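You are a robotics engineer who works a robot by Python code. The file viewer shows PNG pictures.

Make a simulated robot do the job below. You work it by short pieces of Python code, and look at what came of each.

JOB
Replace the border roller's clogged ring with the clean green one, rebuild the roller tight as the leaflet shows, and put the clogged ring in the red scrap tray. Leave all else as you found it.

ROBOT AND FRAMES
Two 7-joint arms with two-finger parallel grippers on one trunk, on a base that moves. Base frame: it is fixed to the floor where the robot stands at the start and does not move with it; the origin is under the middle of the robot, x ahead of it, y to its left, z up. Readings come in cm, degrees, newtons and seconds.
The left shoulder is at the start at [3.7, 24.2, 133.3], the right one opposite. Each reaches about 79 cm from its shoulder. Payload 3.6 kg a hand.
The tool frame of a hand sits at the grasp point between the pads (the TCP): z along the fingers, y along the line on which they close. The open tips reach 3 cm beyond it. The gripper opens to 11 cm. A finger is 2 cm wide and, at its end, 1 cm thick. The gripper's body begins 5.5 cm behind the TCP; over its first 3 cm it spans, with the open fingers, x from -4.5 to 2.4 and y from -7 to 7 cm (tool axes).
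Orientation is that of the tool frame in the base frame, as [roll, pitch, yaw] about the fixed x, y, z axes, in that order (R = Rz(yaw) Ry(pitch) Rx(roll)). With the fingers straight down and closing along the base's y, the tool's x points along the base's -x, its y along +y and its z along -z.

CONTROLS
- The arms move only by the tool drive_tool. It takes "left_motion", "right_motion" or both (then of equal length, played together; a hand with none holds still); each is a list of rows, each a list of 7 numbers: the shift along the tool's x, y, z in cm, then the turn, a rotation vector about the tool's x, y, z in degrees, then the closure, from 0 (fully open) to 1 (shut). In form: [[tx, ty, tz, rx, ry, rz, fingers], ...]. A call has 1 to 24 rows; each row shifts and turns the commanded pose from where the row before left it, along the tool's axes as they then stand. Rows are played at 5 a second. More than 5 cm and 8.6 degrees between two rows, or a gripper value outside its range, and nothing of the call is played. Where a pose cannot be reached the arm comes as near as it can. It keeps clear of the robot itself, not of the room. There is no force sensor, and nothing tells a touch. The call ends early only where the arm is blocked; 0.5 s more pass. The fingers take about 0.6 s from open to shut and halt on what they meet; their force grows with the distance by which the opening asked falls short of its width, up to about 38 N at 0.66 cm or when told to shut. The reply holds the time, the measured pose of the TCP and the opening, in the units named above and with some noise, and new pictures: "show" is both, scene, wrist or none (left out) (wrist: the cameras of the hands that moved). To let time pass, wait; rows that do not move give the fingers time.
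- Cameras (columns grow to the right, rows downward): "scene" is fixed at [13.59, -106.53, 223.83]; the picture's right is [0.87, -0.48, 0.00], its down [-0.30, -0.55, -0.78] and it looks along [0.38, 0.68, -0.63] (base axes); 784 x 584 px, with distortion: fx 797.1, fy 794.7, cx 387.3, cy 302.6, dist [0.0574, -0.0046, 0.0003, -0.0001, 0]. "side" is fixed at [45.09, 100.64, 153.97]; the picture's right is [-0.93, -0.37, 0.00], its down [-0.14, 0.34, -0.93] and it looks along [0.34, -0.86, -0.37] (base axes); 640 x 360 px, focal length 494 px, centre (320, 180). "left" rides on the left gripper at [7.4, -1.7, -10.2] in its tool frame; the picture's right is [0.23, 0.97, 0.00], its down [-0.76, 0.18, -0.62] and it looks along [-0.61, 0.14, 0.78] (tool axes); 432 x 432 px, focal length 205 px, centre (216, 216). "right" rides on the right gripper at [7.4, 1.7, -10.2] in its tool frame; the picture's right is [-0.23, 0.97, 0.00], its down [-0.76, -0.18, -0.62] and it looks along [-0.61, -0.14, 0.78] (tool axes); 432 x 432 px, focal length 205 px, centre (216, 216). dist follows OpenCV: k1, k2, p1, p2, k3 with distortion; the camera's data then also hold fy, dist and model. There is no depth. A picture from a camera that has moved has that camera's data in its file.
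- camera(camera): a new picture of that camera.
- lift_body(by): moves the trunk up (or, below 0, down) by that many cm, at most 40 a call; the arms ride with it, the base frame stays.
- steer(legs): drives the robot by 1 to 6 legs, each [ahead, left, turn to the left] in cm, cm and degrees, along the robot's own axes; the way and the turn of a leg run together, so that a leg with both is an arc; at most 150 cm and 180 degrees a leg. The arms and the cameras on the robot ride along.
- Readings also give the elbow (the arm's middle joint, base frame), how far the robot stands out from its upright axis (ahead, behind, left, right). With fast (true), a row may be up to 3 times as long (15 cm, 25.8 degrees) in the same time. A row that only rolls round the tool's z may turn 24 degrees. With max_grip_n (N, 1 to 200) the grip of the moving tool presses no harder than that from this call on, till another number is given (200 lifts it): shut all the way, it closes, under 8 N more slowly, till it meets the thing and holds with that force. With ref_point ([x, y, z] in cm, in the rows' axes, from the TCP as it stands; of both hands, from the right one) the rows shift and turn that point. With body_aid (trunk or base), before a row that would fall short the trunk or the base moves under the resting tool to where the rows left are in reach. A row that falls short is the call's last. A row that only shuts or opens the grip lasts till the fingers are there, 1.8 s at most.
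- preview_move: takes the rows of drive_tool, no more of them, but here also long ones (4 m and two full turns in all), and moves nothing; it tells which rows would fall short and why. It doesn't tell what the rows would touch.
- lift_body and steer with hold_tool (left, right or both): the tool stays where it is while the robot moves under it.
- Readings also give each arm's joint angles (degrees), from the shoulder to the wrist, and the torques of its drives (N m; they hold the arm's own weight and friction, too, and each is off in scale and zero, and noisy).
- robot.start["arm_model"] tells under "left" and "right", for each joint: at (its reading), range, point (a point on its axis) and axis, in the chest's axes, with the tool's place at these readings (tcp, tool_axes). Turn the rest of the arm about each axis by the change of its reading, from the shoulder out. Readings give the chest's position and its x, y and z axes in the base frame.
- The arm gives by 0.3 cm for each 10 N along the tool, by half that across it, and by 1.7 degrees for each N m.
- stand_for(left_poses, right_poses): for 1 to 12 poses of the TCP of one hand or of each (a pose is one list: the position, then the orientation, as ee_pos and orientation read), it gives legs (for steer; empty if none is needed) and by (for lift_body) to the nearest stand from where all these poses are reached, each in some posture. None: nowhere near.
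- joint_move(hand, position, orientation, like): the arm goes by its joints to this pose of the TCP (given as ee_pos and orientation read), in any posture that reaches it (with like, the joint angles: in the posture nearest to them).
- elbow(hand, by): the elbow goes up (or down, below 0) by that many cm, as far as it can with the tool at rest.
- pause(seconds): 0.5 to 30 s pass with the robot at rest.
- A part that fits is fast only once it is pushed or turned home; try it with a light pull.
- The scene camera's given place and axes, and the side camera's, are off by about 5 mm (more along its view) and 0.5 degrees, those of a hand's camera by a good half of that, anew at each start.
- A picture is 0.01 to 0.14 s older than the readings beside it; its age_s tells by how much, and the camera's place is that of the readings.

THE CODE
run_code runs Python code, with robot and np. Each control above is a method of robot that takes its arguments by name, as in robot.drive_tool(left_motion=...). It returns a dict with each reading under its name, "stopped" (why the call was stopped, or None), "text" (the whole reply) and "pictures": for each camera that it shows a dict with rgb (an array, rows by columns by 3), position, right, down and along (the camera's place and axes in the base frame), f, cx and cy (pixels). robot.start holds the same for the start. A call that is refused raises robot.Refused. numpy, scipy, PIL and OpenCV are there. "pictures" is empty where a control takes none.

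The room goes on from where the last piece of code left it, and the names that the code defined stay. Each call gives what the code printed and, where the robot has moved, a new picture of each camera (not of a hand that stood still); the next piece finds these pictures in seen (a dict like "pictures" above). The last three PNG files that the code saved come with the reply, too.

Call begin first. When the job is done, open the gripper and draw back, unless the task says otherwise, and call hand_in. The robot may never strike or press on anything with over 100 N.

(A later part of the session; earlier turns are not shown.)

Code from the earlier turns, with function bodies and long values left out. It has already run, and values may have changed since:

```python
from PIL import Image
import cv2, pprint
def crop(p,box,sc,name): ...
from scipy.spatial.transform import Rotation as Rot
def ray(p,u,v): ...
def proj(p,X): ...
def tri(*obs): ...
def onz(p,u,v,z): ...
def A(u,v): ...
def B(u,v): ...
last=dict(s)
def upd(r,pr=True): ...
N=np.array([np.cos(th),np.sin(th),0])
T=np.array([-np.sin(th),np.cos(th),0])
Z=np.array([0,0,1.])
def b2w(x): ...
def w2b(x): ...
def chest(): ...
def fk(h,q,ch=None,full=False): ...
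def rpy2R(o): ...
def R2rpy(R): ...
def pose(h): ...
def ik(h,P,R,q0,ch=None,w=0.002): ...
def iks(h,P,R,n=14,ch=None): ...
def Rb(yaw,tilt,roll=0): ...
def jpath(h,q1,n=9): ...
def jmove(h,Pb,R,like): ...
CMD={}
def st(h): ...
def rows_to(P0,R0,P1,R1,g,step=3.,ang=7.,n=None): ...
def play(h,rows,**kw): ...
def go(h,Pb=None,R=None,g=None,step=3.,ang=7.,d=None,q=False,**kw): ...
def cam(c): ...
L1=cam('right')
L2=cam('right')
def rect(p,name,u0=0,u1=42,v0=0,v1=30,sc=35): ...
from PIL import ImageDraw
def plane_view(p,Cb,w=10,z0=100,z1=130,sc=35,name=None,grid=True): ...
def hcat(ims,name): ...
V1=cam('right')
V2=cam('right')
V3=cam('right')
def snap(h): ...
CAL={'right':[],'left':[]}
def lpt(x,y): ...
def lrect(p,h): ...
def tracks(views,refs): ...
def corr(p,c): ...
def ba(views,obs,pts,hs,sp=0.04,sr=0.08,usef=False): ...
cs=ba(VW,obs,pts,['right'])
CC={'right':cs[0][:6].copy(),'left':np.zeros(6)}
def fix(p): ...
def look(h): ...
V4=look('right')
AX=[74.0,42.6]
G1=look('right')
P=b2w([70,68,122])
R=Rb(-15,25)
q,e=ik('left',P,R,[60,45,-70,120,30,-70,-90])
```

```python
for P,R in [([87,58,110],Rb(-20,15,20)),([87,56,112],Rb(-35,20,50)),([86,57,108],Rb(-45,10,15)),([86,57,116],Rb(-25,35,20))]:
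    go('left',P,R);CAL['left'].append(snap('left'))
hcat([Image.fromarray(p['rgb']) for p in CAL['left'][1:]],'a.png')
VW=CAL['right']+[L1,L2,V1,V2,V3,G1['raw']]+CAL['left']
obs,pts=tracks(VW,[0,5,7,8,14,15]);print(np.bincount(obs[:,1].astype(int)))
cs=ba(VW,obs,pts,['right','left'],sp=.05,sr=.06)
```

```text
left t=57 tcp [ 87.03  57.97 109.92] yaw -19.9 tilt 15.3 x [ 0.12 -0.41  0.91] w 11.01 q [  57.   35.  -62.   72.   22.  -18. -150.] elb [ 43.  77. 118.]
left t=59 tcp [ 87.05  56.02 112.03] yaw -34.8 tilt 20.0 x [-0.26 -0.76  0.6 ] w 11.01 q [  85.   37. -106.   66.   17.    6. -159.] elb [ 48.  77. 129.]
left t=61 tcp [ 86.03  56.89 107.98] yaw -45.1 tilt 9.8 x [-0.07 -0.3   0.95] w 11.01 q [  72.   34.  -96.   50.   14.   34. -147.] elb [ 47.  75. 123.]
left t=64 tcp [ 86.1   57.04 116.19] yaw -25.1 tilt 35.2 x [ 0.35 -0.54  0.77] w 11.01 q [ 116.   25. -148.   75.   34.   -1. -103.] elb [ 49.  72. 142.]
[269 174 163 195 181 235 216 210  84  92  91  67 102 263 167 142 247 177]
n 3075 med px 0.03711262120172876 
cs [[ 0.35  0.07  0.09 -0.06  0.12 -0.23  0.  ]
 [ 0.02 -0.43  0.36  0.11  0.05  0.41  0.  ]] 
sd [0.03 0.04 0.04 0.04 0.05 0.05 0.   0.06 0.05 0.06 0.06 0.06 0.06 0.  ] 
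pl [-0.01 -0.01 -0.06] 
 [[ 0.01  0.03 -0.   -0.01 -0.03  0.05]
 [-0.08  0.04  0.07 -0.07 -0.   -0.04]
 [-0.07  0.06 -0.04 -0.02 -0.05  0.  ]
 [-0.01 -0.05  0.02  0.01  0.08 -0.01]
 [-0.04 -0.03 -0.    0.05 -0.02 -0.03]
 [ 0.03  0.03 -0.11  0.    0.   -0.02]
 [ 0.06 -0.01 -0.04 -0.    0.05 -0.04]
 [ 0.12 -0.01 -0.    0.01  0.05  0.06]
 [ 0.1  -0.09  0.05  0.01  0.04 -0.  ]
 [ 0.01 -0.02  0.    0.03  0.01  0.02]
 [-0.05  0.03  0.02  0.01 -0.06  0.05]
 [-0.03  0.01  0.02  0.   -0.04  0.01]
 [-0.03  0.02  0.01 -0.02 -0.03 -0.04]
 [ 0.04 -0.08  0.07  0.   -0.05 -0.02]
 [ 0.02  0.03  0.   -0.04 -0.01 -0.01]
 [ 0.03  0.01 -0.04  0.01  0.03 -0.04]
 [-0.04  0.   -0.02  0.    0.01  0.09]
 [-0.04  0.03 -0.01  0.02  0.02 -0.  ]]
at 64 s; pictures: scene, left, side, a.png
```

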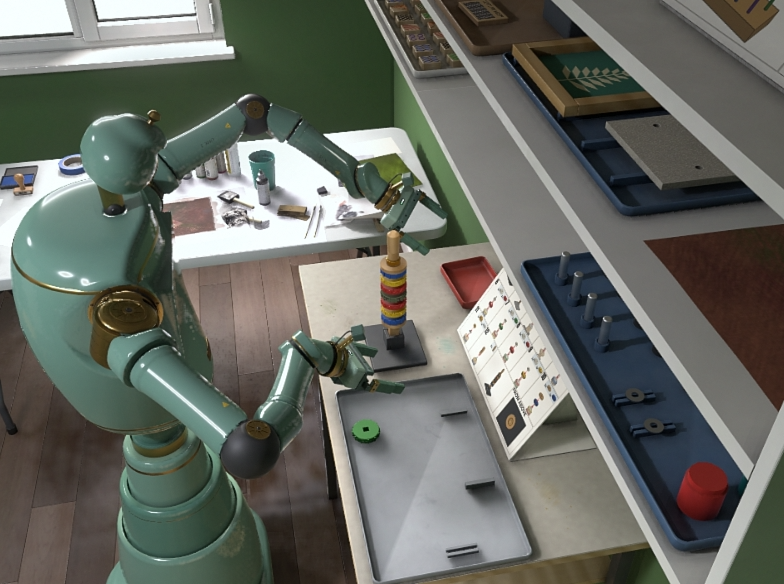

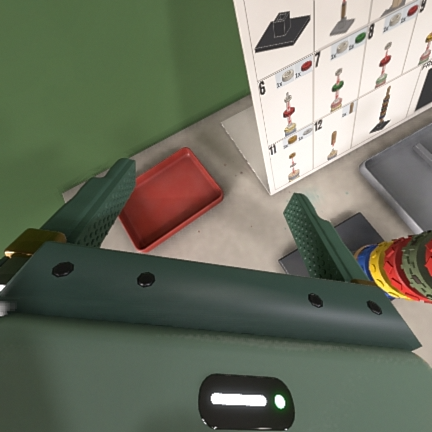

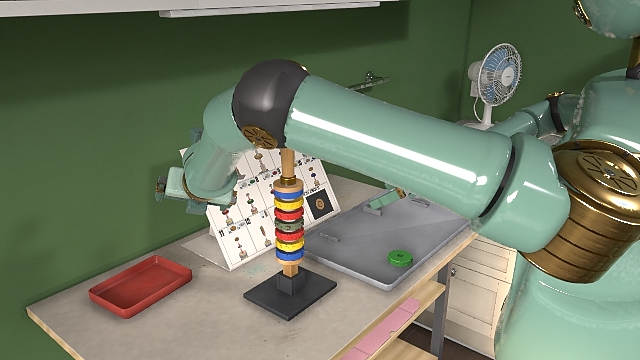

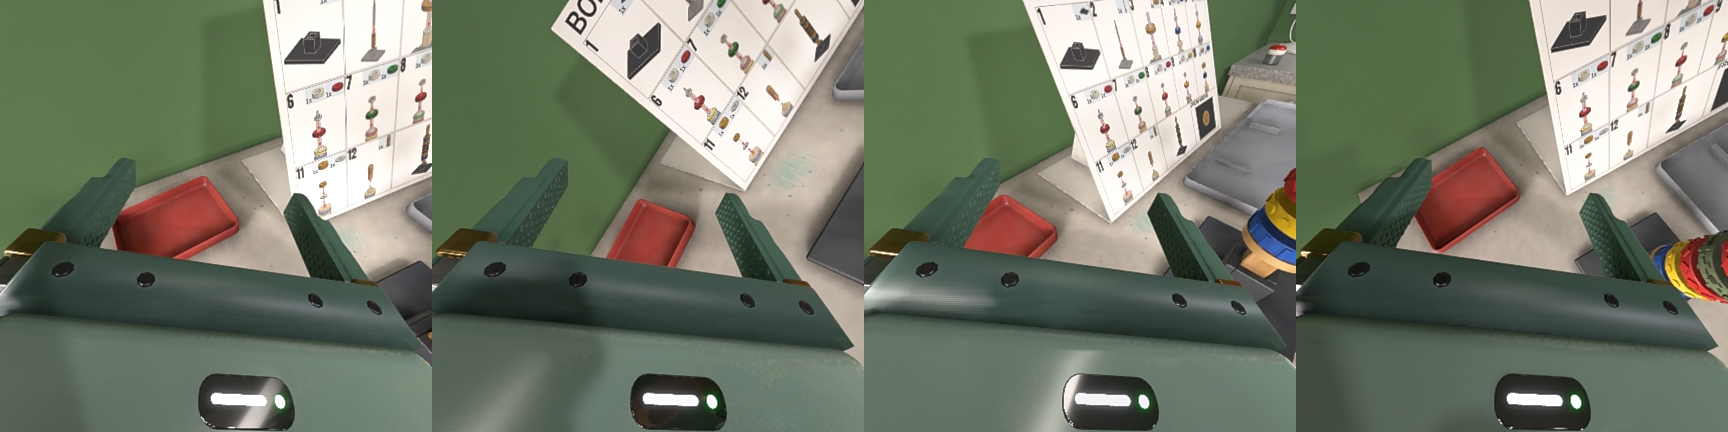

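```python
CC={'right':cs[0][:6].copy(),'left':cs[1][:6].copy()}
go('left',[76,62,116],Rb(-35,20),q=True)
go('left',[67.5,51.5,112],Rb(-50,0));V5=look('left')
AX=[74.9,42.8]
hcat([plane_view(v,AX,10,92,129,32) for v in (fix(V1),fix(V2),fix(V3),fix(V4['raw']),V5)],'a.png')
c0,C0=chest()
for dz in (0,8):
  ch=(c0+b2w([3,9,dz]),C0)
  for h,P,R in [('right',[74.9,42.8,121],Rb(0,90)),('right',[74.9,42.8,131],Rb(0,90)),('right',[70,20,96],Rb(0,90)),('left',[74.9,42.8,104],Rb(-50,10)),('left',[74.9,42.8,125],Rb(-50,0)),('right',[63,17,96],Rb(0,35))]:
    print(dz,h,P)
    for o in iks(h,b2w(P),R,8,ch)[:4]:print('   ',*o)
```

```text
left t=67 tcp [ 67.6   51.53 112.06] yaw -49.7 tilt -0.4 x [-0.01  0.    1.  ] w 11.01 q [  30.   52.  -50.  107.   -9.    9. -122.] elb [ 33.  84. 115.]
0 right [74.9, 42.8, 121]
    27.5 [  97.    4.  -83.   57. -132.  122.   11.] [ 55.  22. 136.]
    27.4 [ 105.    4.  -98.   57. -112.  110.   17.] [ 55.  22. 139.]
    1.0 [ 81.  -3. -47.  57. 163. 159. -23.] [ 55.  25. 129.]
0 right [74.9, 42.8, 131]
    22.9 [ 109.   -0.  -85.   45. -130.  132.   -1.] [ 54.  24. 142.]
    22.6 [ 115.   -0. -100.   45. -109.  122.    4.] [ 53.  24. 145.]
0 right [70, 20, 96]
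    24.4 [  64.   40.  -78.   82. -140.   95.   13.] [ 47.   3. 121.]
    20.3 [  61.   39.  -73.   82. -144.   99.   10.] [ 47.   4. 120.]
    17.2 [  58.   39.  -70.   82. -147.  101.    8.] [ 46.   4. 119.]
    1.0 [ 37.  21. -25.  82. 163. 133. -28.] [ 43.  11. 110.]
0 left [74.9, 42.8, 104]
    48.5 [ 59.  26. -90.  85. -49. -17. -59.] [ 49.  80. 117.]
    46.9 [  48.   24.  -73.   85.  -14.   -9. -111.] [ 46.  80. 113.]
    36.4 [ 56.  25. -86.  85. 128.  15. 105.] [ 48.  80. 116.]
    35.4 [  31.   15.  -46.   85. -129.   20.  -32.] [ 40.  75. 107.]
0 left [74.9, 42.8, 125]
    39.1 [  61.   29.  -65.  105.   20.  -25. -125.] [ 49.  82. 119.]
    39.1 [ 86.  32. -97. 105. -19. -29. -62.] [ 52.  84. 130.]
    13.4 [  42.   14.  -38.  105. -151.   39.   -9.] [ 45.  76. 111.]
    13.4 [  34.    1.  -24.  105. -151.   52.  -32.] [ 43.  69. 108.]
0 right [63, 17, 96]
    24.3 [ -11.   30.  -12.  120.   13.  -56. -132.] [ 21.   6. 106.]
    24.3 [  8.  56. -45. 120.   4. -61. -90.] [ 28.  -3. 114.]
    24.3 [ 45.  63. -91. 120.   2. -67. -62.] [ 35.  -5. 121.]
    18.8 [ 48.  63. -94. 120. 145.  68.  82.] [ 36.  -5. 121.]
8 right [74.9, 42.8, 121]
    28.2 [  95.    5.  -96.   59. -117.  103.   21.] [ 56.  21. 142.]
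    27.8 [  88.    5.  -82.   59. -136.  115.   16.] [ 55.  21. 139.]
    3.4 [ 69.  -4. -43.  59. 161. 149. -18.] [ 54.  26. 131.]
8 right [74.9, 42.8, 131]
    26.9 [ 100.    4.  -84.   56. -131.  124.    9.] [ 55.  22. 145.]
    26.8 [ 107.    4.  -98.   56. -111.  112.   15.] [ 55.  22. 148.]
    1.0 [ 84.  -3. -48.  56. 163. 162. -25.] [ 55.  25. 138.]
8 right [70, 20, 96]
    23.2 [  56.   34.  -77.   69. -141.   86.   11.] [ 47.   6. 125.]
    20.5 [  54.   34.  -73.   69. -144.   87.   10.] [ 46.   6. 124.]
    14.4 [  50.   32.  -66.   69. -150.   91.    6.] [ 46.   7. 123.]
    1.0 [ 32.  14. -19.  69. 163. 115. -25.] [ 42.  15. 116.]
8 left [74.9, 42.8, 104]
    42.1 [ 52.  19. -91.  69. -93. -20. -18.] [ 47.  77. 121.]
    42.0 [ 50.  19. -86.  69. -99. -17. -17.] [ 46.  77. 120.]
    35.7 [ 32.  13. -53.  69. -60.  11. -96.] [ 41.  74. 115.]
    27.4 [ 24.   4. -34.  69. -94.  24. -85.] [ 38.  70. 113.]
8 left [74.9, 42.8, 125]
    45.3 [ 70.  31. -90.  99. -37. -25. -60.] [ 50.  83. 130.]
    45.2 [  53.   27.  -67.   99.   -2.  -16. -115.] [ 47.  82. 123.]
    32.2 [ 69.  31. -89.  99. 132.  24. 106.] [ 50.  83. 130.]
    25.0 [  26.    2.  -25.   99. -139.   41.  -44.] [ 39.  70. 114.]
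8 right [63, 17, 96]
    39.9 [ -10.   27.  -16.  104.    0.  -40. -131.] [ 21.   8. 113.]
    39.9 [  1.  44. -40. 104. -10. -47. -94.] [ 26.   1. 117.]
    39.9 [ 33.  55. -85. 104. -11. -60. -59.] [ 35.  -3. 124.]
    27.8 [  44.   55. -100.  104.  136.   63.   95.] [ 37.  -3. 126.]
at 67 s; pictures: scene, left, side, a.png
```

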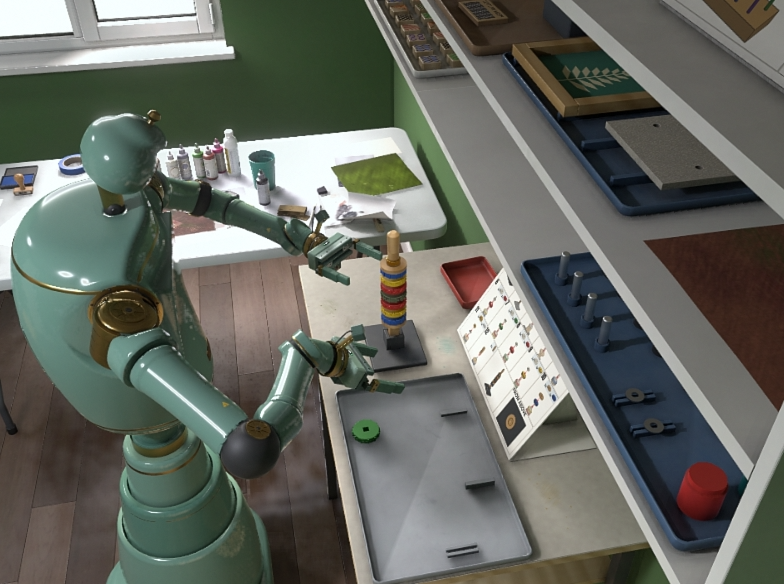

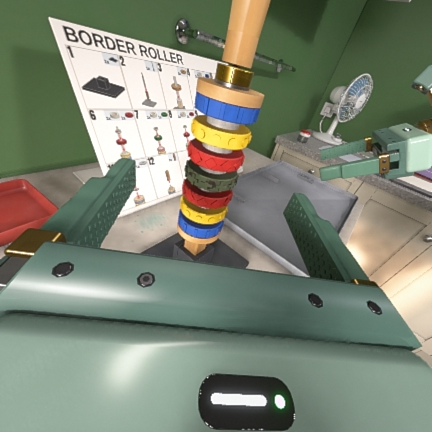

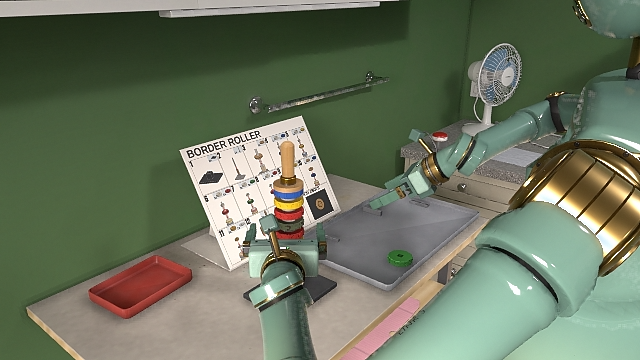

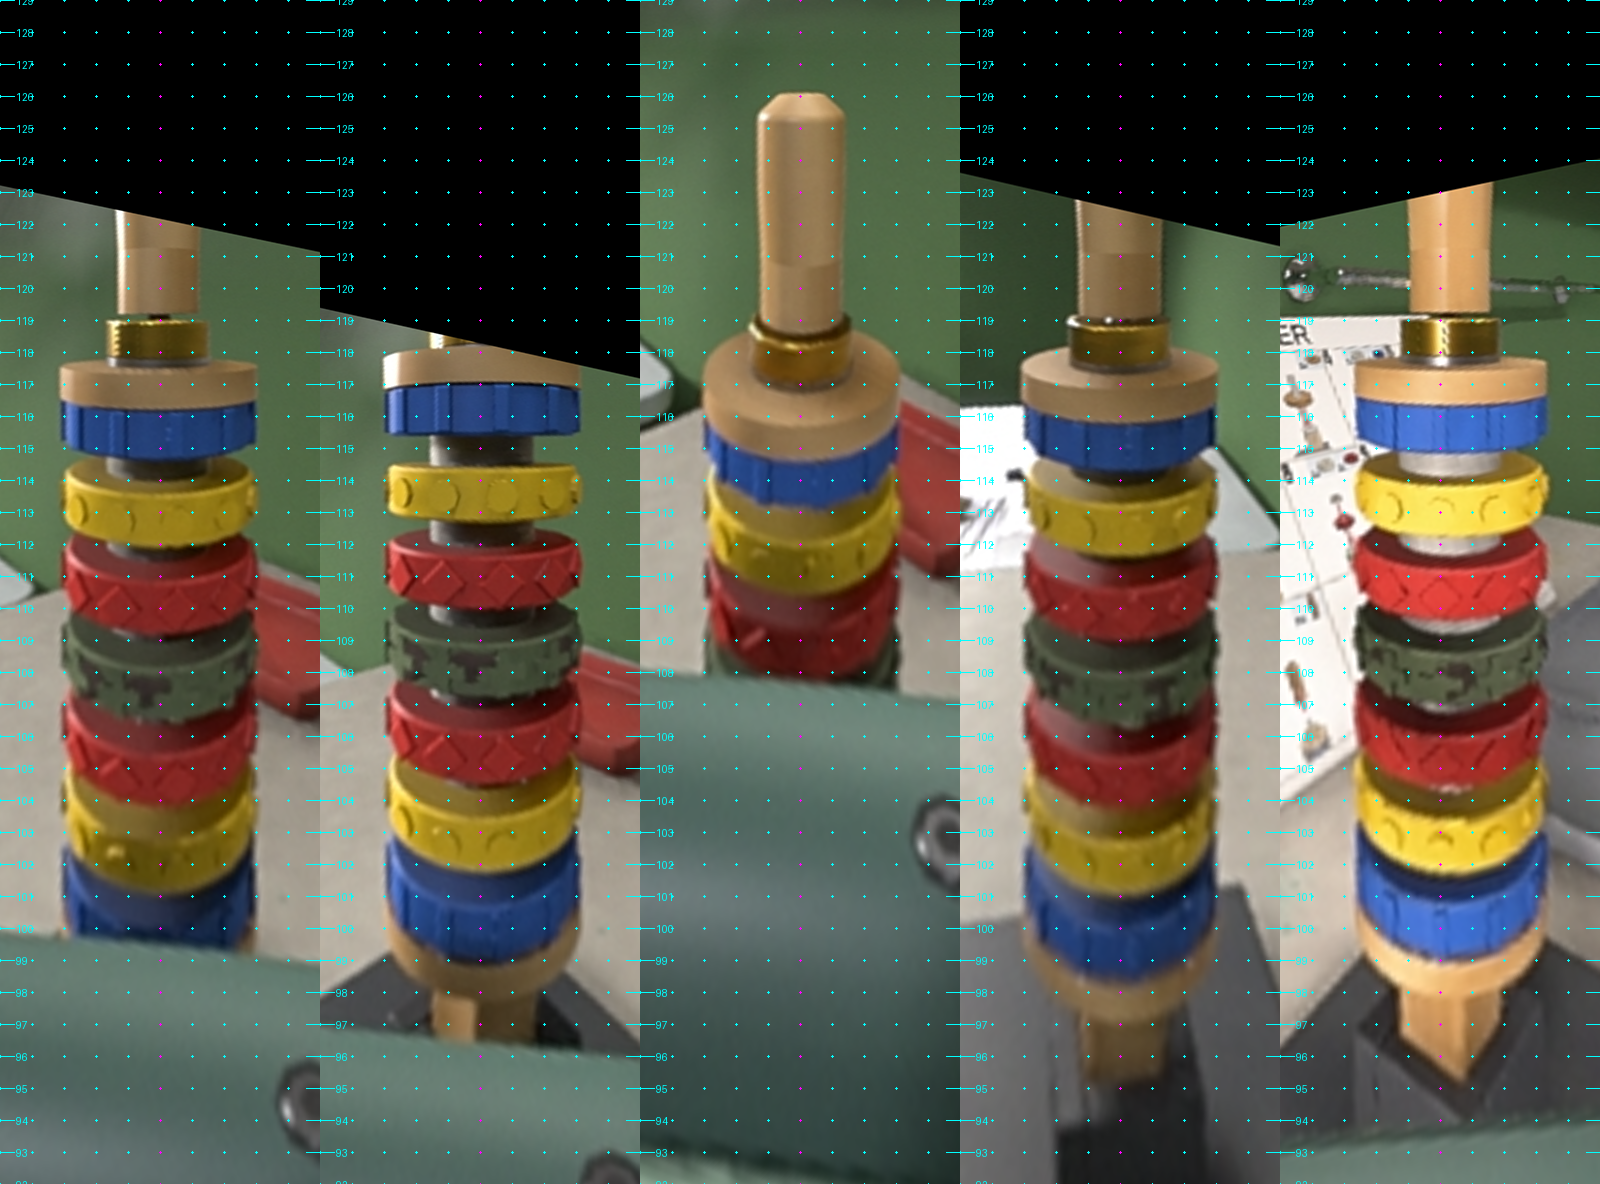

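```python
def overlay(p,Cb,circs=(),polys=(),w=8,z0=104,z1=122,sc=60,grid=False):
    im=plane_view(p,Cb,w,z0,z1,sc,grid=grid);dr=ImageDraw.Draw(im)
    C=b2w([Cb[0],Cb[1],0]);o=np.array(p['position']);d=C-o;d[2]=0;d/=np.linalg.norm(d);U=np.cross(d,Z)
    def pp(X):
        t=((C-o)@d)/((X-o)@d);Y=o+(X-o)*t[:,None];return np.stack([((Y-C)@U+w/2)*sc,(z1-Y[:,2])*sc],1)
    for c in circs:
        n,t,z,r=c;a=np.linspace(-np.pi/2,np.pi/2,25)
        for x,y in pp(b2w([n,t,z])+r*(np.sin(a)[:,None]*U-np.cos(a)[:,None]*d)): dr.ellipse([x-1,y-1,x+1,y+1],fill='cyan')
    for pl in polys: dr.line([tuple(x) for x in pp(np.array(pl))],fill='magenta')
    return im
AX=[74.75,42.6]
def stack(ax,zt=116.72):
    c=[(zt+.8,3),(zt,3),(zt+.8,1.5),(zt+1.05,1.5),(zt+2.28,1.5),(zt+2.5,1.2)]
    for i in range(7): c+=[(zt-2.4*i,2.85),(zt-2.4*i-1.4,2.85)]
    return [(ax[0],ax[1],z,r) for z,r in c]
V1,V2,V3,V4=fix(V1),fix(V2),fix(V3),fix(V4['raw'])
hcat([overlay(v,AX,stack(AX),z0=102,z1=121) for v in (V1,V2,V5)],'a.png')
```

```text
at 67 s; pictures: a.png
```

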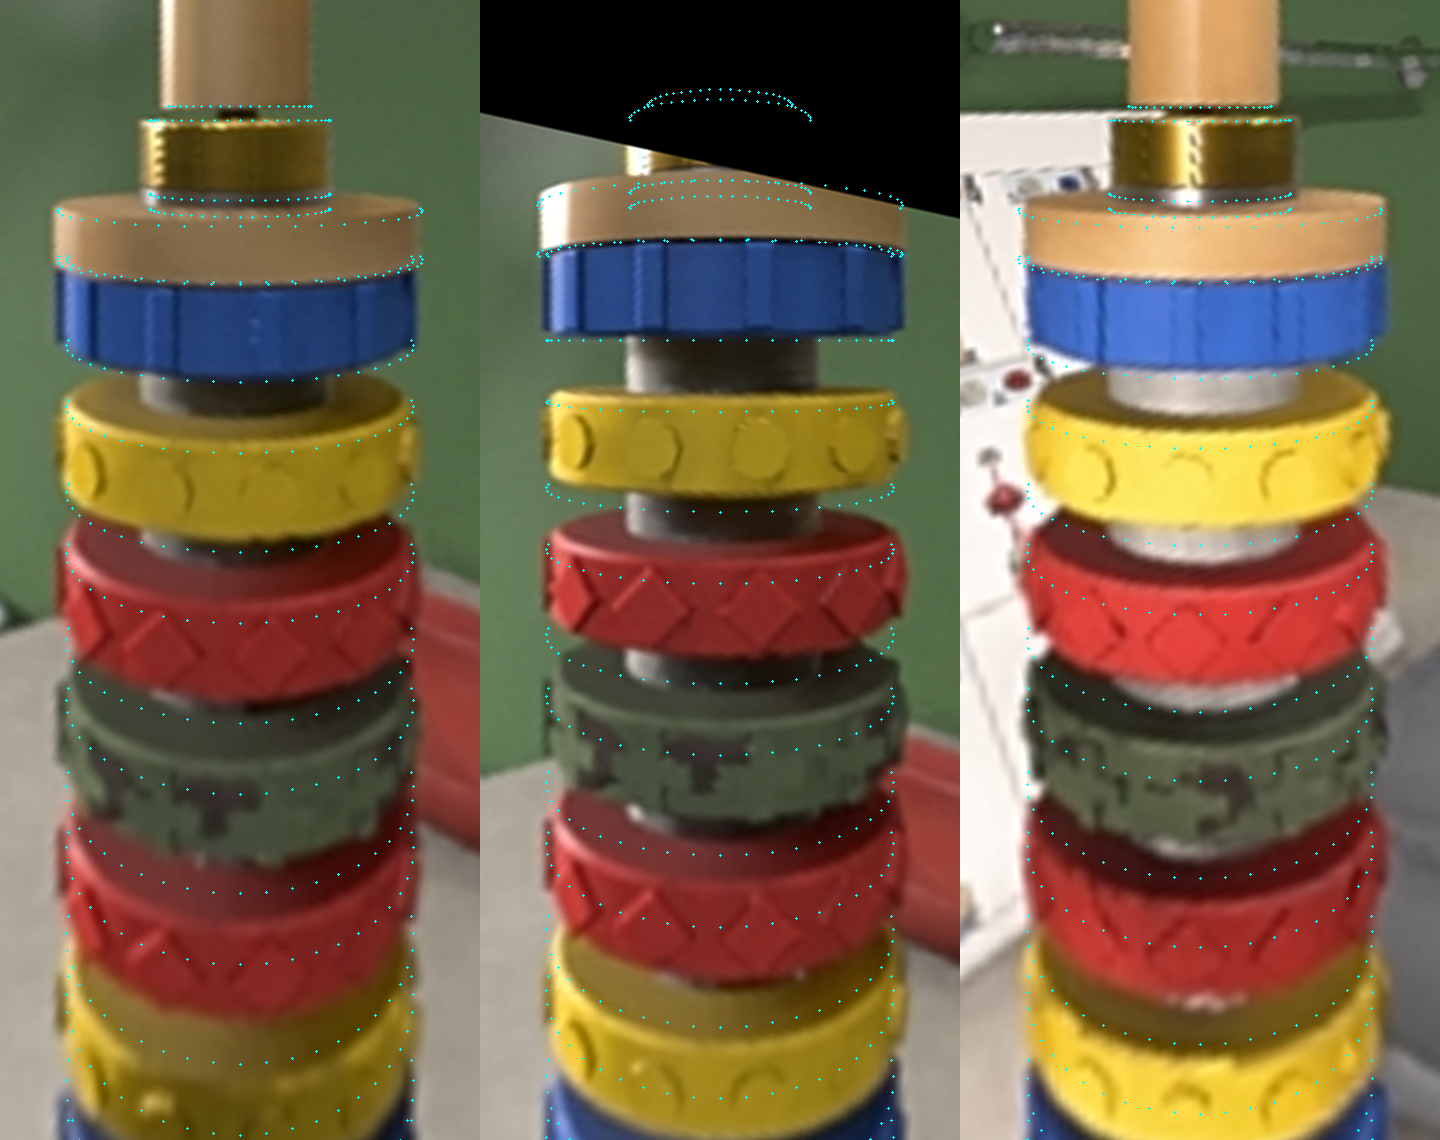

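```python
go('right',[60,14,108],Rb(15,50));G2=look('right')
go('left',[62,56,114],Rb(-50,0),q=True)
r=upd(robot.steer(legs=[[2.5,9,0]]));CMD.clear();print(r['text'])
def topview(p,Cb,z,w=10,sc=60,name=None,grid=True,h=None):
    """picture projected on the level plane z; up=+n, left=+t"""
    h=h or w
    uu,vv=np.meshgrid(np.arange(w/2,-w/2,-1/sc),np.arange(h/2,-h/2,-1/sc))
    X=b2w([Cb[0],Cb[1],z])+uu[...,None]*T+vv[...,None]*N
    m=proj(p,X).astype(np.float32)
    im=Image.fromarray(cv2.remap(p['rgb'],m[...,0]-.5,m[...,1]-.5,cv2.INTER_CUBIC));dr=ImageDraw.Draw(im)
    if grid:
        for a in range(-int(w/2),int(w/2)+1):
            for b in range(-int(h/2),int(h/2)+1):
                x,y=(w/2+a)*sc,(h/2+b)*sc;dr.ellipse([x-1,y-1,x+1,y+1],fill='cyan' if a and b else 'magenta')
    if name: im.save(name)
    return im
topview(G2,[63.3,17],94.1,14,60,'a.png')
```

```text
right t=68 tcp [ 59.9   14.52 107.88] yaw 15.2 tilt 50.2 x [0.74 0.19 0.64] w 11.01 q [ 78.  64. -97. 134.  53. -72. -90.] elb [ 36. -15. 129.]
clock: 71.7
left_ee_pos: [80.81, 42.69, 113.84]
left_orientation: [125.2, -89.7, -12.5]
left_gripper_width: 11.01
left_joint angles: [14.8, 62.7, -36.2, 118.5, -6.8, 11.5, -123.3]
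left_joint torques: [10.08, 7.54, 4.23, 3.77, 0.14, 0.15, -0.03]
left_elbow: [56.56, 83.56, 118.22]
right_ee_pos: [66.49, 3.85, 108.04]
right_orientation: [-179.7, -39.8, -2.6]
right_gripper_width: 11.01
right_joint angles: [77.5, 64.4, -97.1, 134.1, 52.8, -72.2, -89.6]
right_joint torques: [10.63, 2.01, 7.94, 2.31, -0.69, 0.04, -0.04]
right_elbow: [35.82, -17.14, 128.4]
trunk travel left (down, up): [-44.6, 31.7]
robot x, y, heading: [32.87, 37.69, -17.1]
stands out: [51.4, 29.7, 58.8, 57.4]
chest position: [34.36, 36.84, 133.26]
chest axes: [[0.9543, -0.2947, -0.0487], [0.2951, 0.9555, 0.0005], [0.0464, -0.0149, 0.9988]]
at 72 s; pictures: scene, right, left, side, a.png
```

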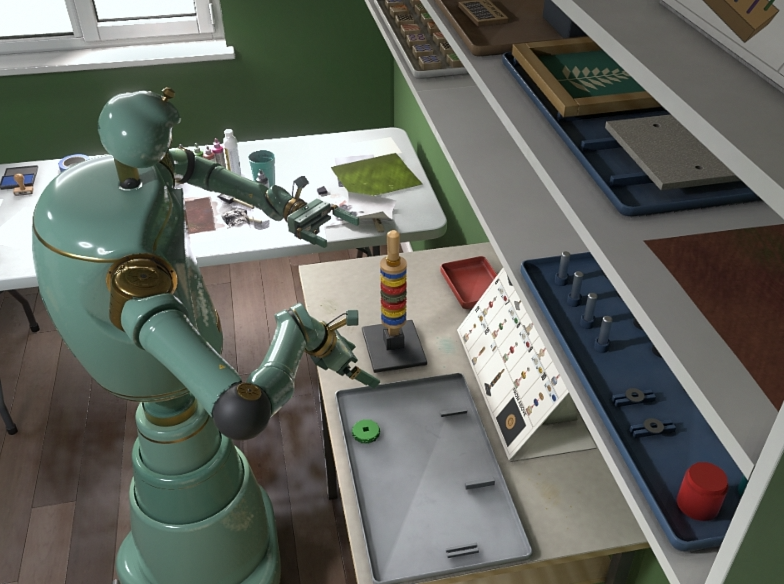

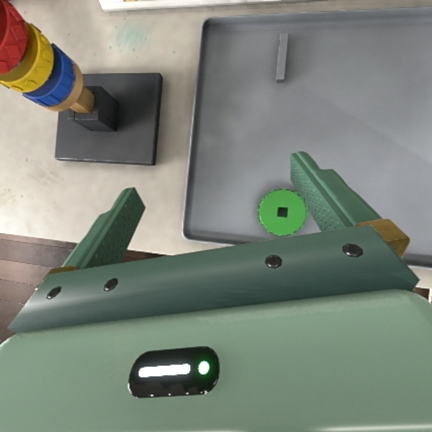

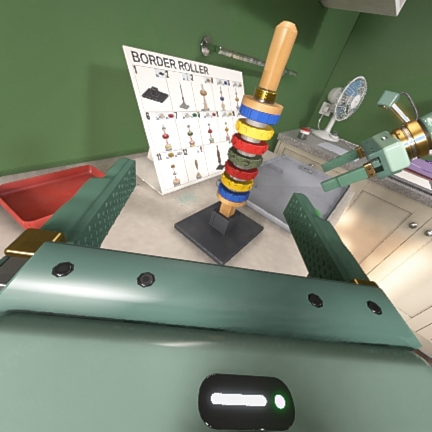

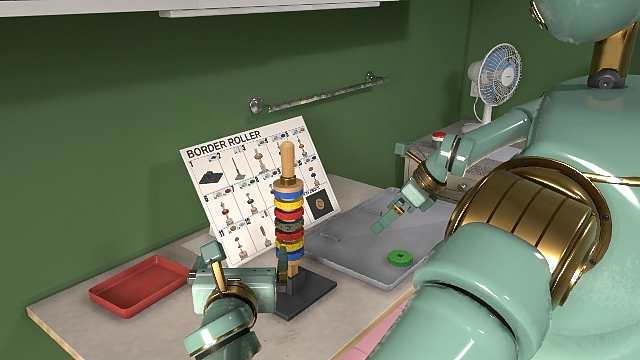

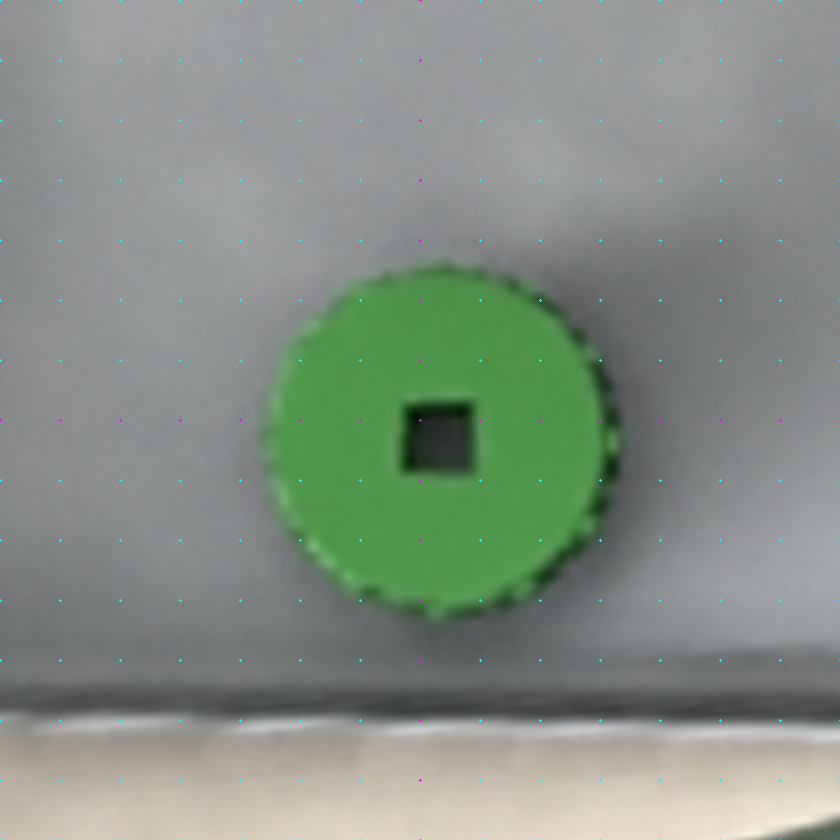

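```python
G3=look('right')
def green_center(p):
    a=p['rgb'].astype(int);m=((a[...,1]>a[...,0]*1.5)&(a[...,1]>a[...,2]*1.5)&(a[...,1]>100)).astype(np.uint8)
    n,lab,stt,cen=cv2.connectedComponentsWithStats(m);k=1+np.argmax(stt[1:,4]);return cen[k]+.5,stt[k]
print(green_center(G2),green_center(G3))
X,e=tri((G2,*green_center(G2)[0]),(G3,*green_center(G3)[0]));print(w2b(X),e)
print('stand',[w2b(tri((G1,a/3,b/3),(G3,c,d))[0]) for a,b,c,d in [(452,447,161,73),(162,632,55,159)]])
print('tray corner',w2b(tri((G1,565/3,343/3),(G3,206,19))[0]), 'rib',w2b(tri((G1,730/3,468/3),(G3,280,80))[0]))
hcat([topview(v,[63.0,16.7],94.1,9,60) for v in (G2,G3)],'a.png')
go('left',[68,51,106],Rb(-50,0));V6=look('left')
def stack(ax,zt=116.78):
    c=[(zt+.8,3),(zt,3),(zt+.8,1.55),(zt+1.07,1.55),(zt+2.25,1.55)]
    for i in range(7): c+=[(zt-2.27*i,2.85),(zt-2.27*i-1.4,2.85)]
    return [(ax[0],ax[1],z,r) for z,r in c]
overlay(V6,AX,stack(AX),z0=92,z1=116,sc=45,grid=True).save('b.png')
def fingers(p,h,name,sc=3):
    P,R=pose(h);w=last[h+'_gripper_width']/2
    im=Image.fromarray(p['rgb']).resize((432*sc,432*sc),Image.LANCZOS);dr=ImageDraw.Draw(im)
    for sg in(-1,1):
        dr.line([tuple(proj(p,P+R@[x,sg*w,z])*sc) for x,z in[(1,-3),(1,3),(-1,3),(-1,-3)]],fill='cyan')
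        dr.line([tuple(proj(p,P+R@[x,sg*w,0])*sc) for x in(1,-1)],fill='cyan')
    im.crop((0,100*sc,432*sc,300*sc)).save(name)
fingers(V6,'left','c.png')
```

```text
(array([213.73, 188.14]), array([ 192,  166,   44,   44, 1372], dtype=int32)) (array([282.49, 212.38]), array([ 258,  189,   49,   47, 1675], dtype=int32))
[62.96 16.73 93.61] [0.06, 0.06]
stand [array([81.43, 34.93, 92.79]), array([68.98, 53.25, 90.88])]
tray corner [87.89 28.72 93.68] rib [80.22 18.37 92.91]
left t=74 tcp [ 68.05  51.14 106.27] yaw -50.2 tilt 0.1 x [0. 0. 1.] w 11.01 q [  25.   36.  -52.  103.  -16.    2. -126.] elb [ 35.  86. 109.]
at 74 s; pictures: scene, left, side, a.png, b.png, c.png
```

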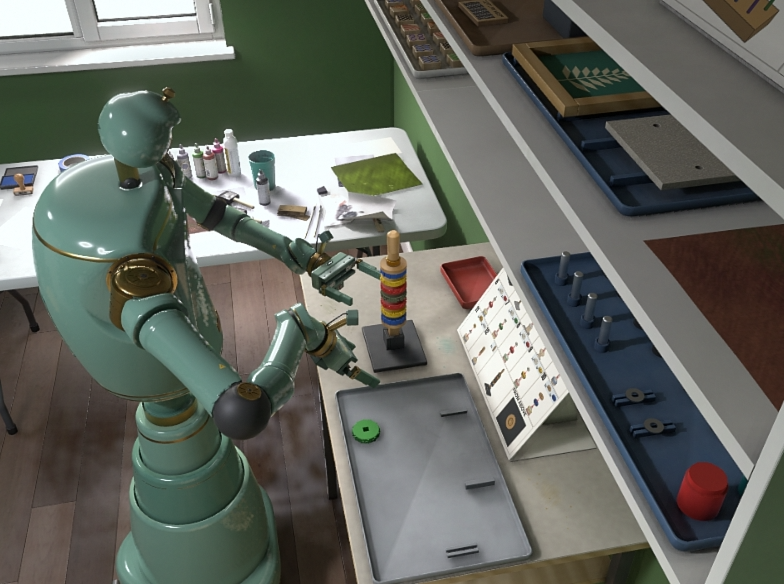

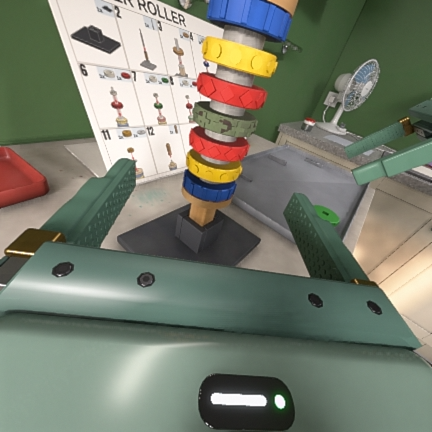

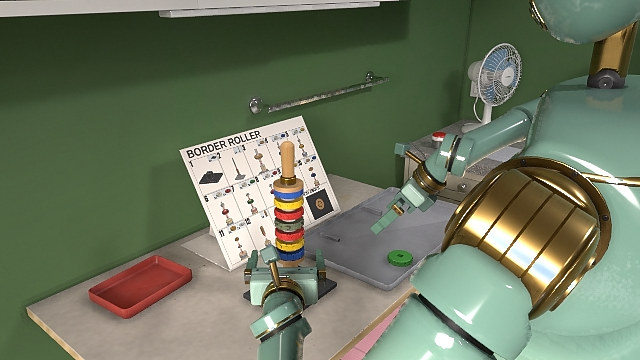

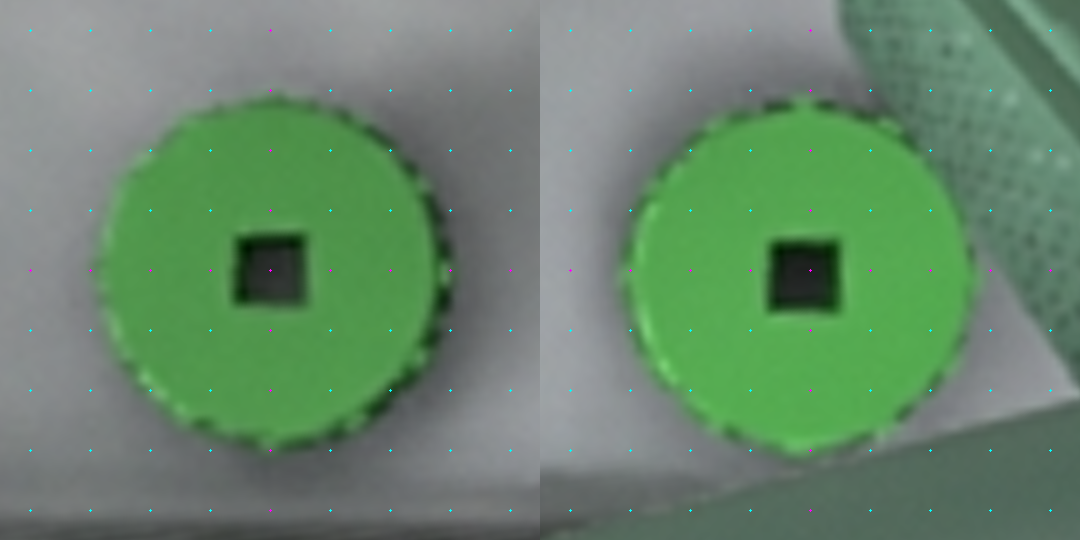

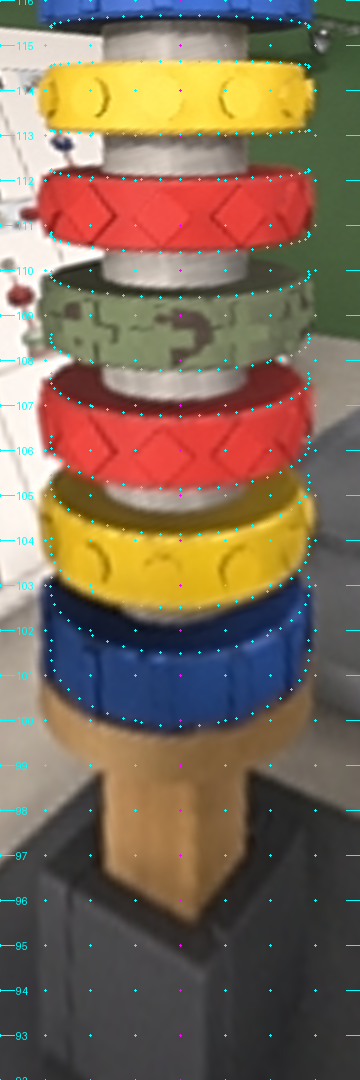

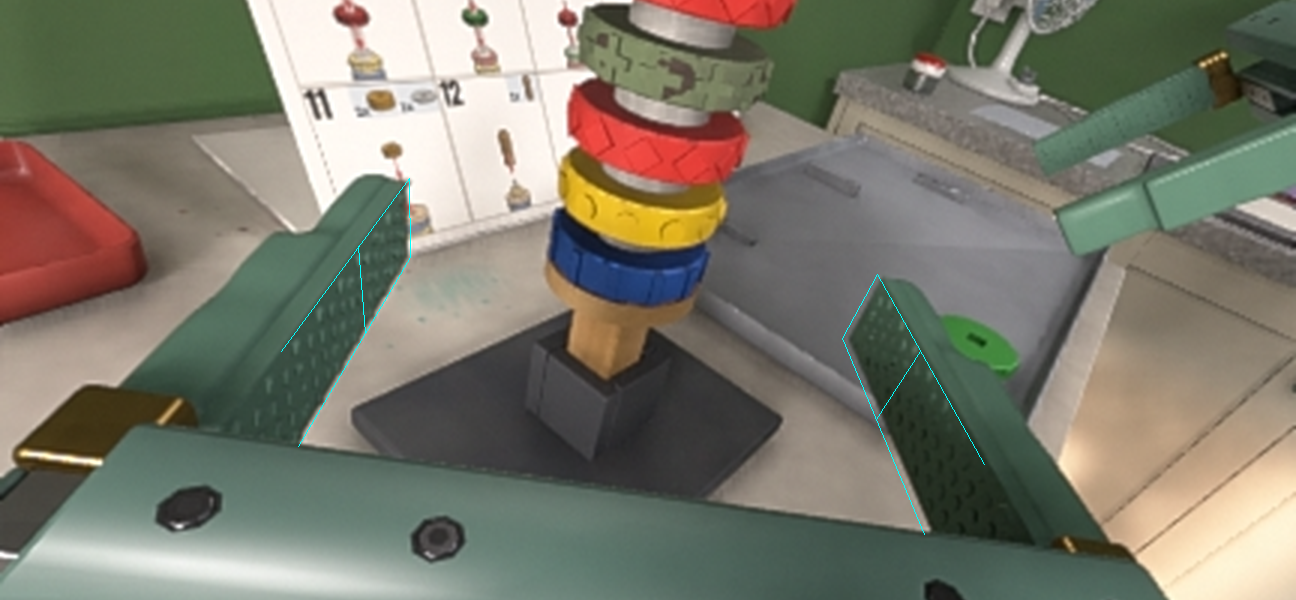

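```python
AX=np.array([74.82,42.64])
def goto(h,Pb,R,tol=0.08,it=4,**kw):
    go(h,Pb,R,q=True,**kw)
    for i in range(it):
        P,Rm=pose(h)
        if np.linalg.norm(P-b2w(Pb))<tol*1.7 and np.degrees(Rot.from_matrix(Rm.T@R).magnitude())<0.3:break
        go(h,Pb,R,q=True)
    st(h)
RL=Rb(-50,0);dL=w2b(RL[:,2])
PL=np.r_[AX,111.56]-0.8*dL
go('left',PL-9*dL,RL,q=True)
goto('left',PL,RL,step=2)
V7=look('left')
overlay(V7,AX,stack(AX),z0=108,z1=122,sc=60,grid=True).save('b.png')
fingers(V7,'left','c.png')
```

```text
left t=79 tcp [ 74.22  43.25 111.51] yaw -50.2 tilt 0.1 x [0. 0. 1.] w 11.01 q [  44.   25.  -62.   93.  -11.   -8. -118.] elb [ 44.  81. 112.]
at 80 s; pictures: scene, left, side, b.png, c.png
```

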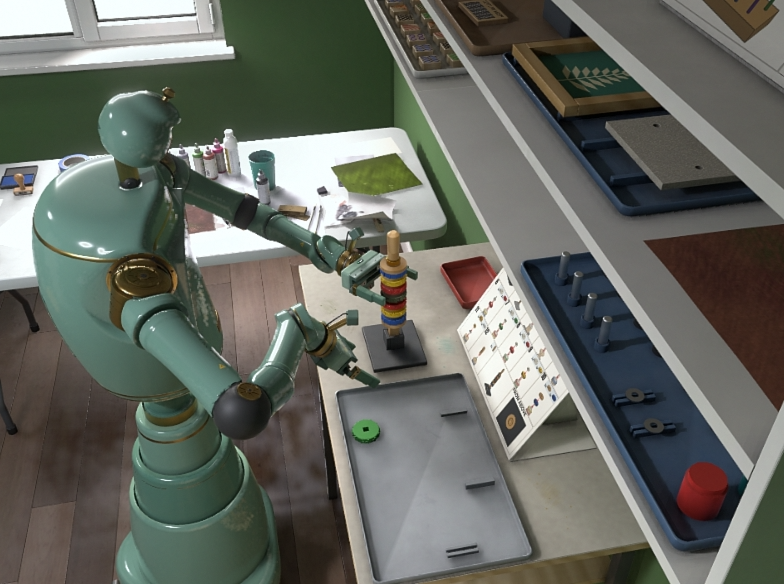

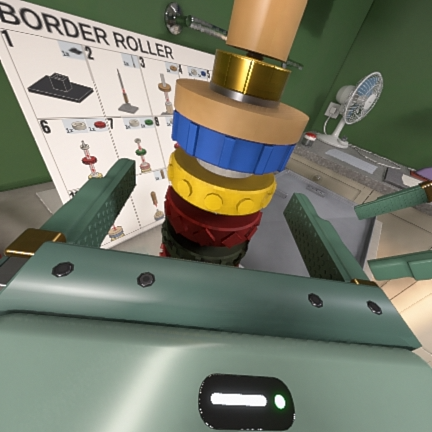

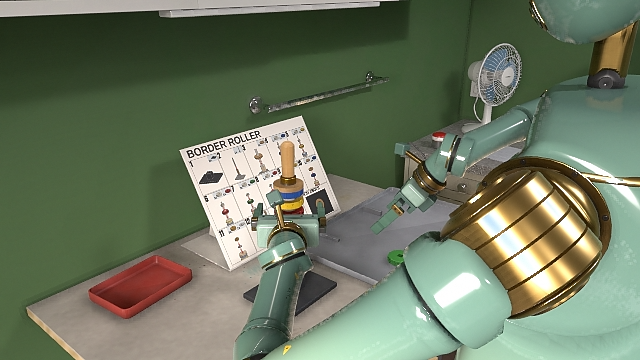

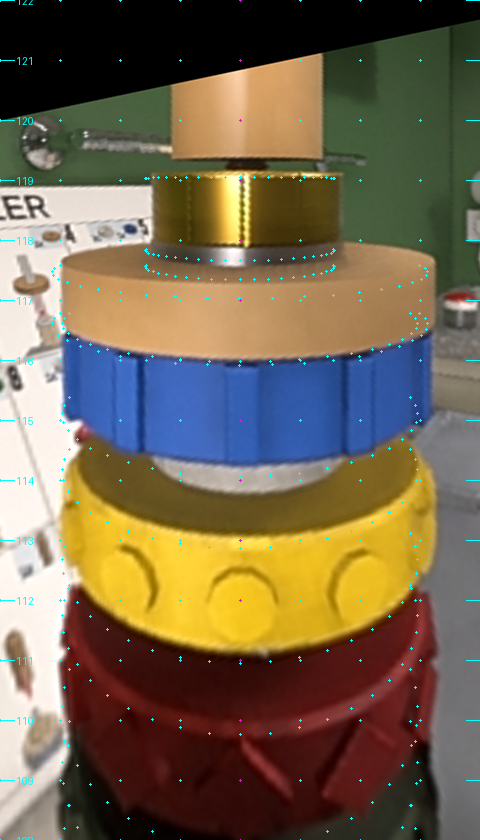

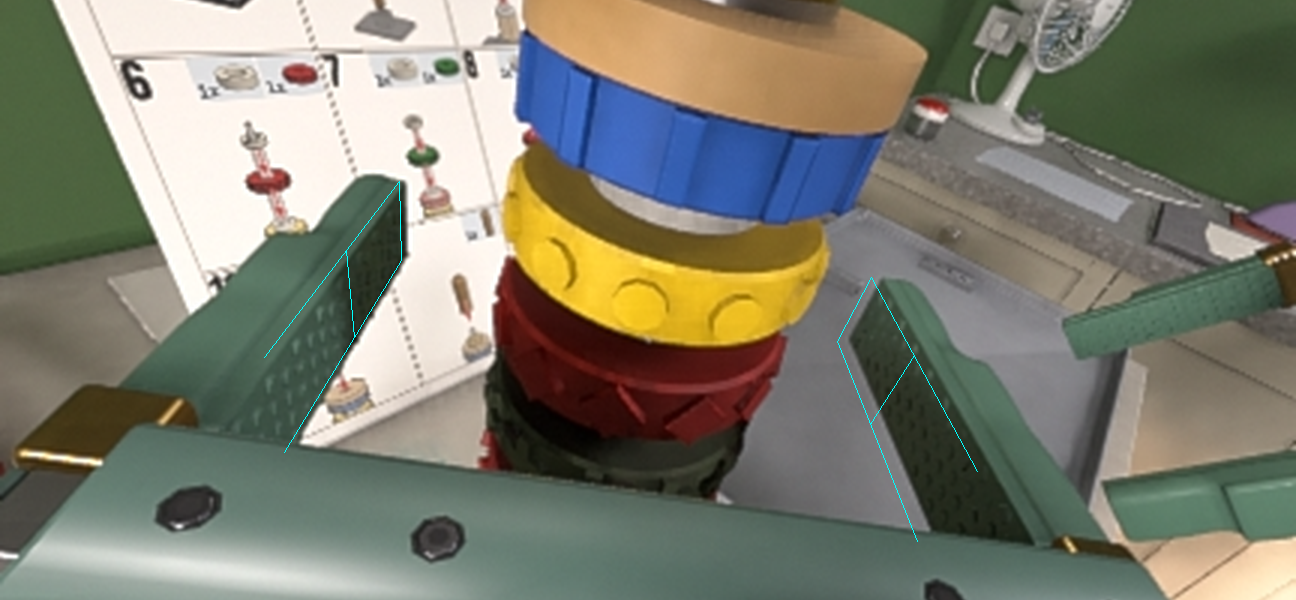

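```python
def lookn(h,n=8,pr=False):
    ps=[robot.camera(camera=h)['pictures'][h] for i in range(n)]
    p=dict(ps[-1]);p['h']=h
    for k in('position','right','down','along'):
        a=np.array([x[k] for x in ps]);p[k]=a.mean(0)
        if pr: print(k,a.std(0)*(1 if k=='position' else 57.3))
    p['rgb']=np.mean([x['rgb'] for x in ps],0).astype(np.uint8)
    return fix(p)
import time;t0=time.time()
V7=lookn('left',10,True);print(time.time()-t0)
ps=[];
for i in range(6):
    r=upd(robot.pause(seconds=.5));ps.append(r['left_ee_pos'])
print(np.std(ps,0),w2b(np.mean(ps,0)),PL,r['clock'])
overlay(V7,AX,stack(AX),z0=108,z1=122,sc=60,grid=True).save('b.png')
```

```text
position [0. 0. 0.]
right [0. 0. 0.]
down [0. 0. 0.]
along [0. 0. 0.]
3.898181676864624
[0. 0. 0.] [ 74.22  43.25 111.51] [ 74.31  43.25 111.56] 82.7
at 83 s; pictures: scene, side, b.png
```

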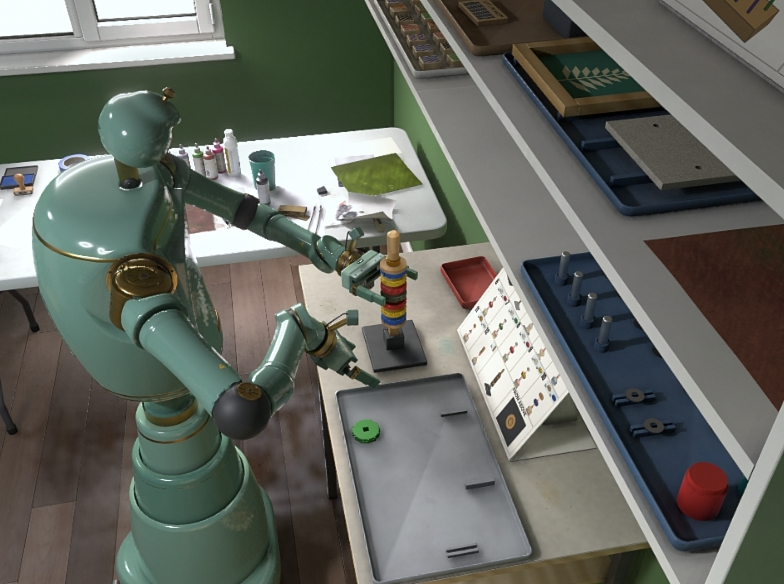

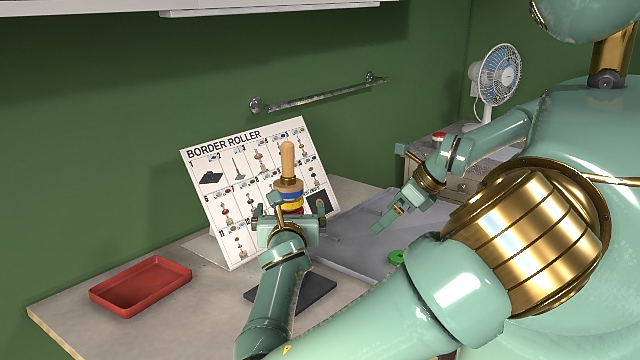

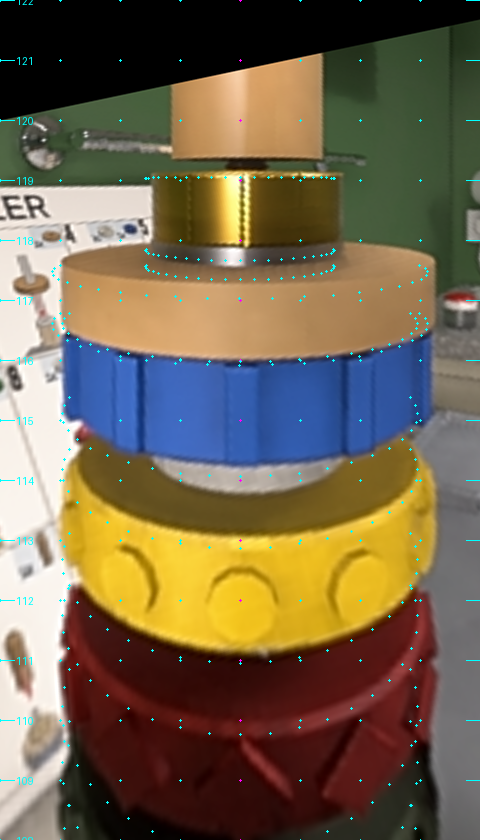

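```python
def nomcam(h):
    sg=1 if h=='right' else -1
    r=np.array([-sg*0.2276,0.9738,0]);a=np.array([-0.6066,-sg*0.1416,0.7823]);a-=r*(a@r)/(r@r);r/=np.linalg.norm(r);a/=np.linalg.norm(a)
    return np.array([7.4,sg*1.7,-10.2]),np.stack([r,np.cross(a,r),a],1)
REL={'left':[],'right':[]}
def look(h,wait=True,use='avg'):
    if wait: upd(robot.pause(seconds=.5))
    p=dict(robot.camera(camera=h)['pictures'][h]);p['h']=h;P,R=pose(h);c,M=nomcam(h)
    REL[h].append(R.T@(p['position']-P))
    # tool pose by the camera's own reading, averaged with the TCP reading
    Mc=np.stack([p['right'],p['down'],p['along']],1);R2=Mc@M.T
    Ra=Rot.from_matrix(np.array([R,R2])).mean().as_matrix();Pa=(P+p['position']-Ra@c)/2
    q=dict(p);q['position']=Pa+Ra@c;q['right'],q['down'],q['along']=(Ra@M).T
    q=fix(q);q['P']=Pa;q['R']=Ra;q['w']=last[h+'_gripper_width'];return q
def fingers(p,name=None,sc=3):
    P,R=p['P'],p['R'];w=p['w']/2
    im=Image.fromarray(p['rgb']).resize((432*sc,432*sc),Image.LANCZOS);dr=ImageDraw.Draw(im)
    for sg in(-1,1):
        dr.line([tuple(proj(p,P+R@[x,sg*w,z])*sc) for x,z in[(1,-3),(1,3),(-1,3),(-1,-3)]],fill='cyan')
        dr.line([tuple(proj(p,P+R@[x,sg*w,0])*sc) for x in(1,-1)],fill='cyan')
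    im=im.crop((0,100*sc,432*sc,300*sc))
    if name: im.save(name)
    return im
V7=look('left');G4=look('right');print(REL)
fingers(V7,'a.png');fingers(G4,'c.png')
C=w2b(V7['P'])+0.8*dL;print(C)
overlay(V7,C[:2],stack(C[:2]),z0=108,z1=122,sc=60,grid=True).save('b.png')
```

```text
{'left': [array([  7.36,  -1.51, -10.19])], 'right': [array([  7.25,   1.61, -10.31])]}
[ 74.67  42.57 111.49]
at 84 s; pictures: scene, side, a.png, c.png, b.png
```

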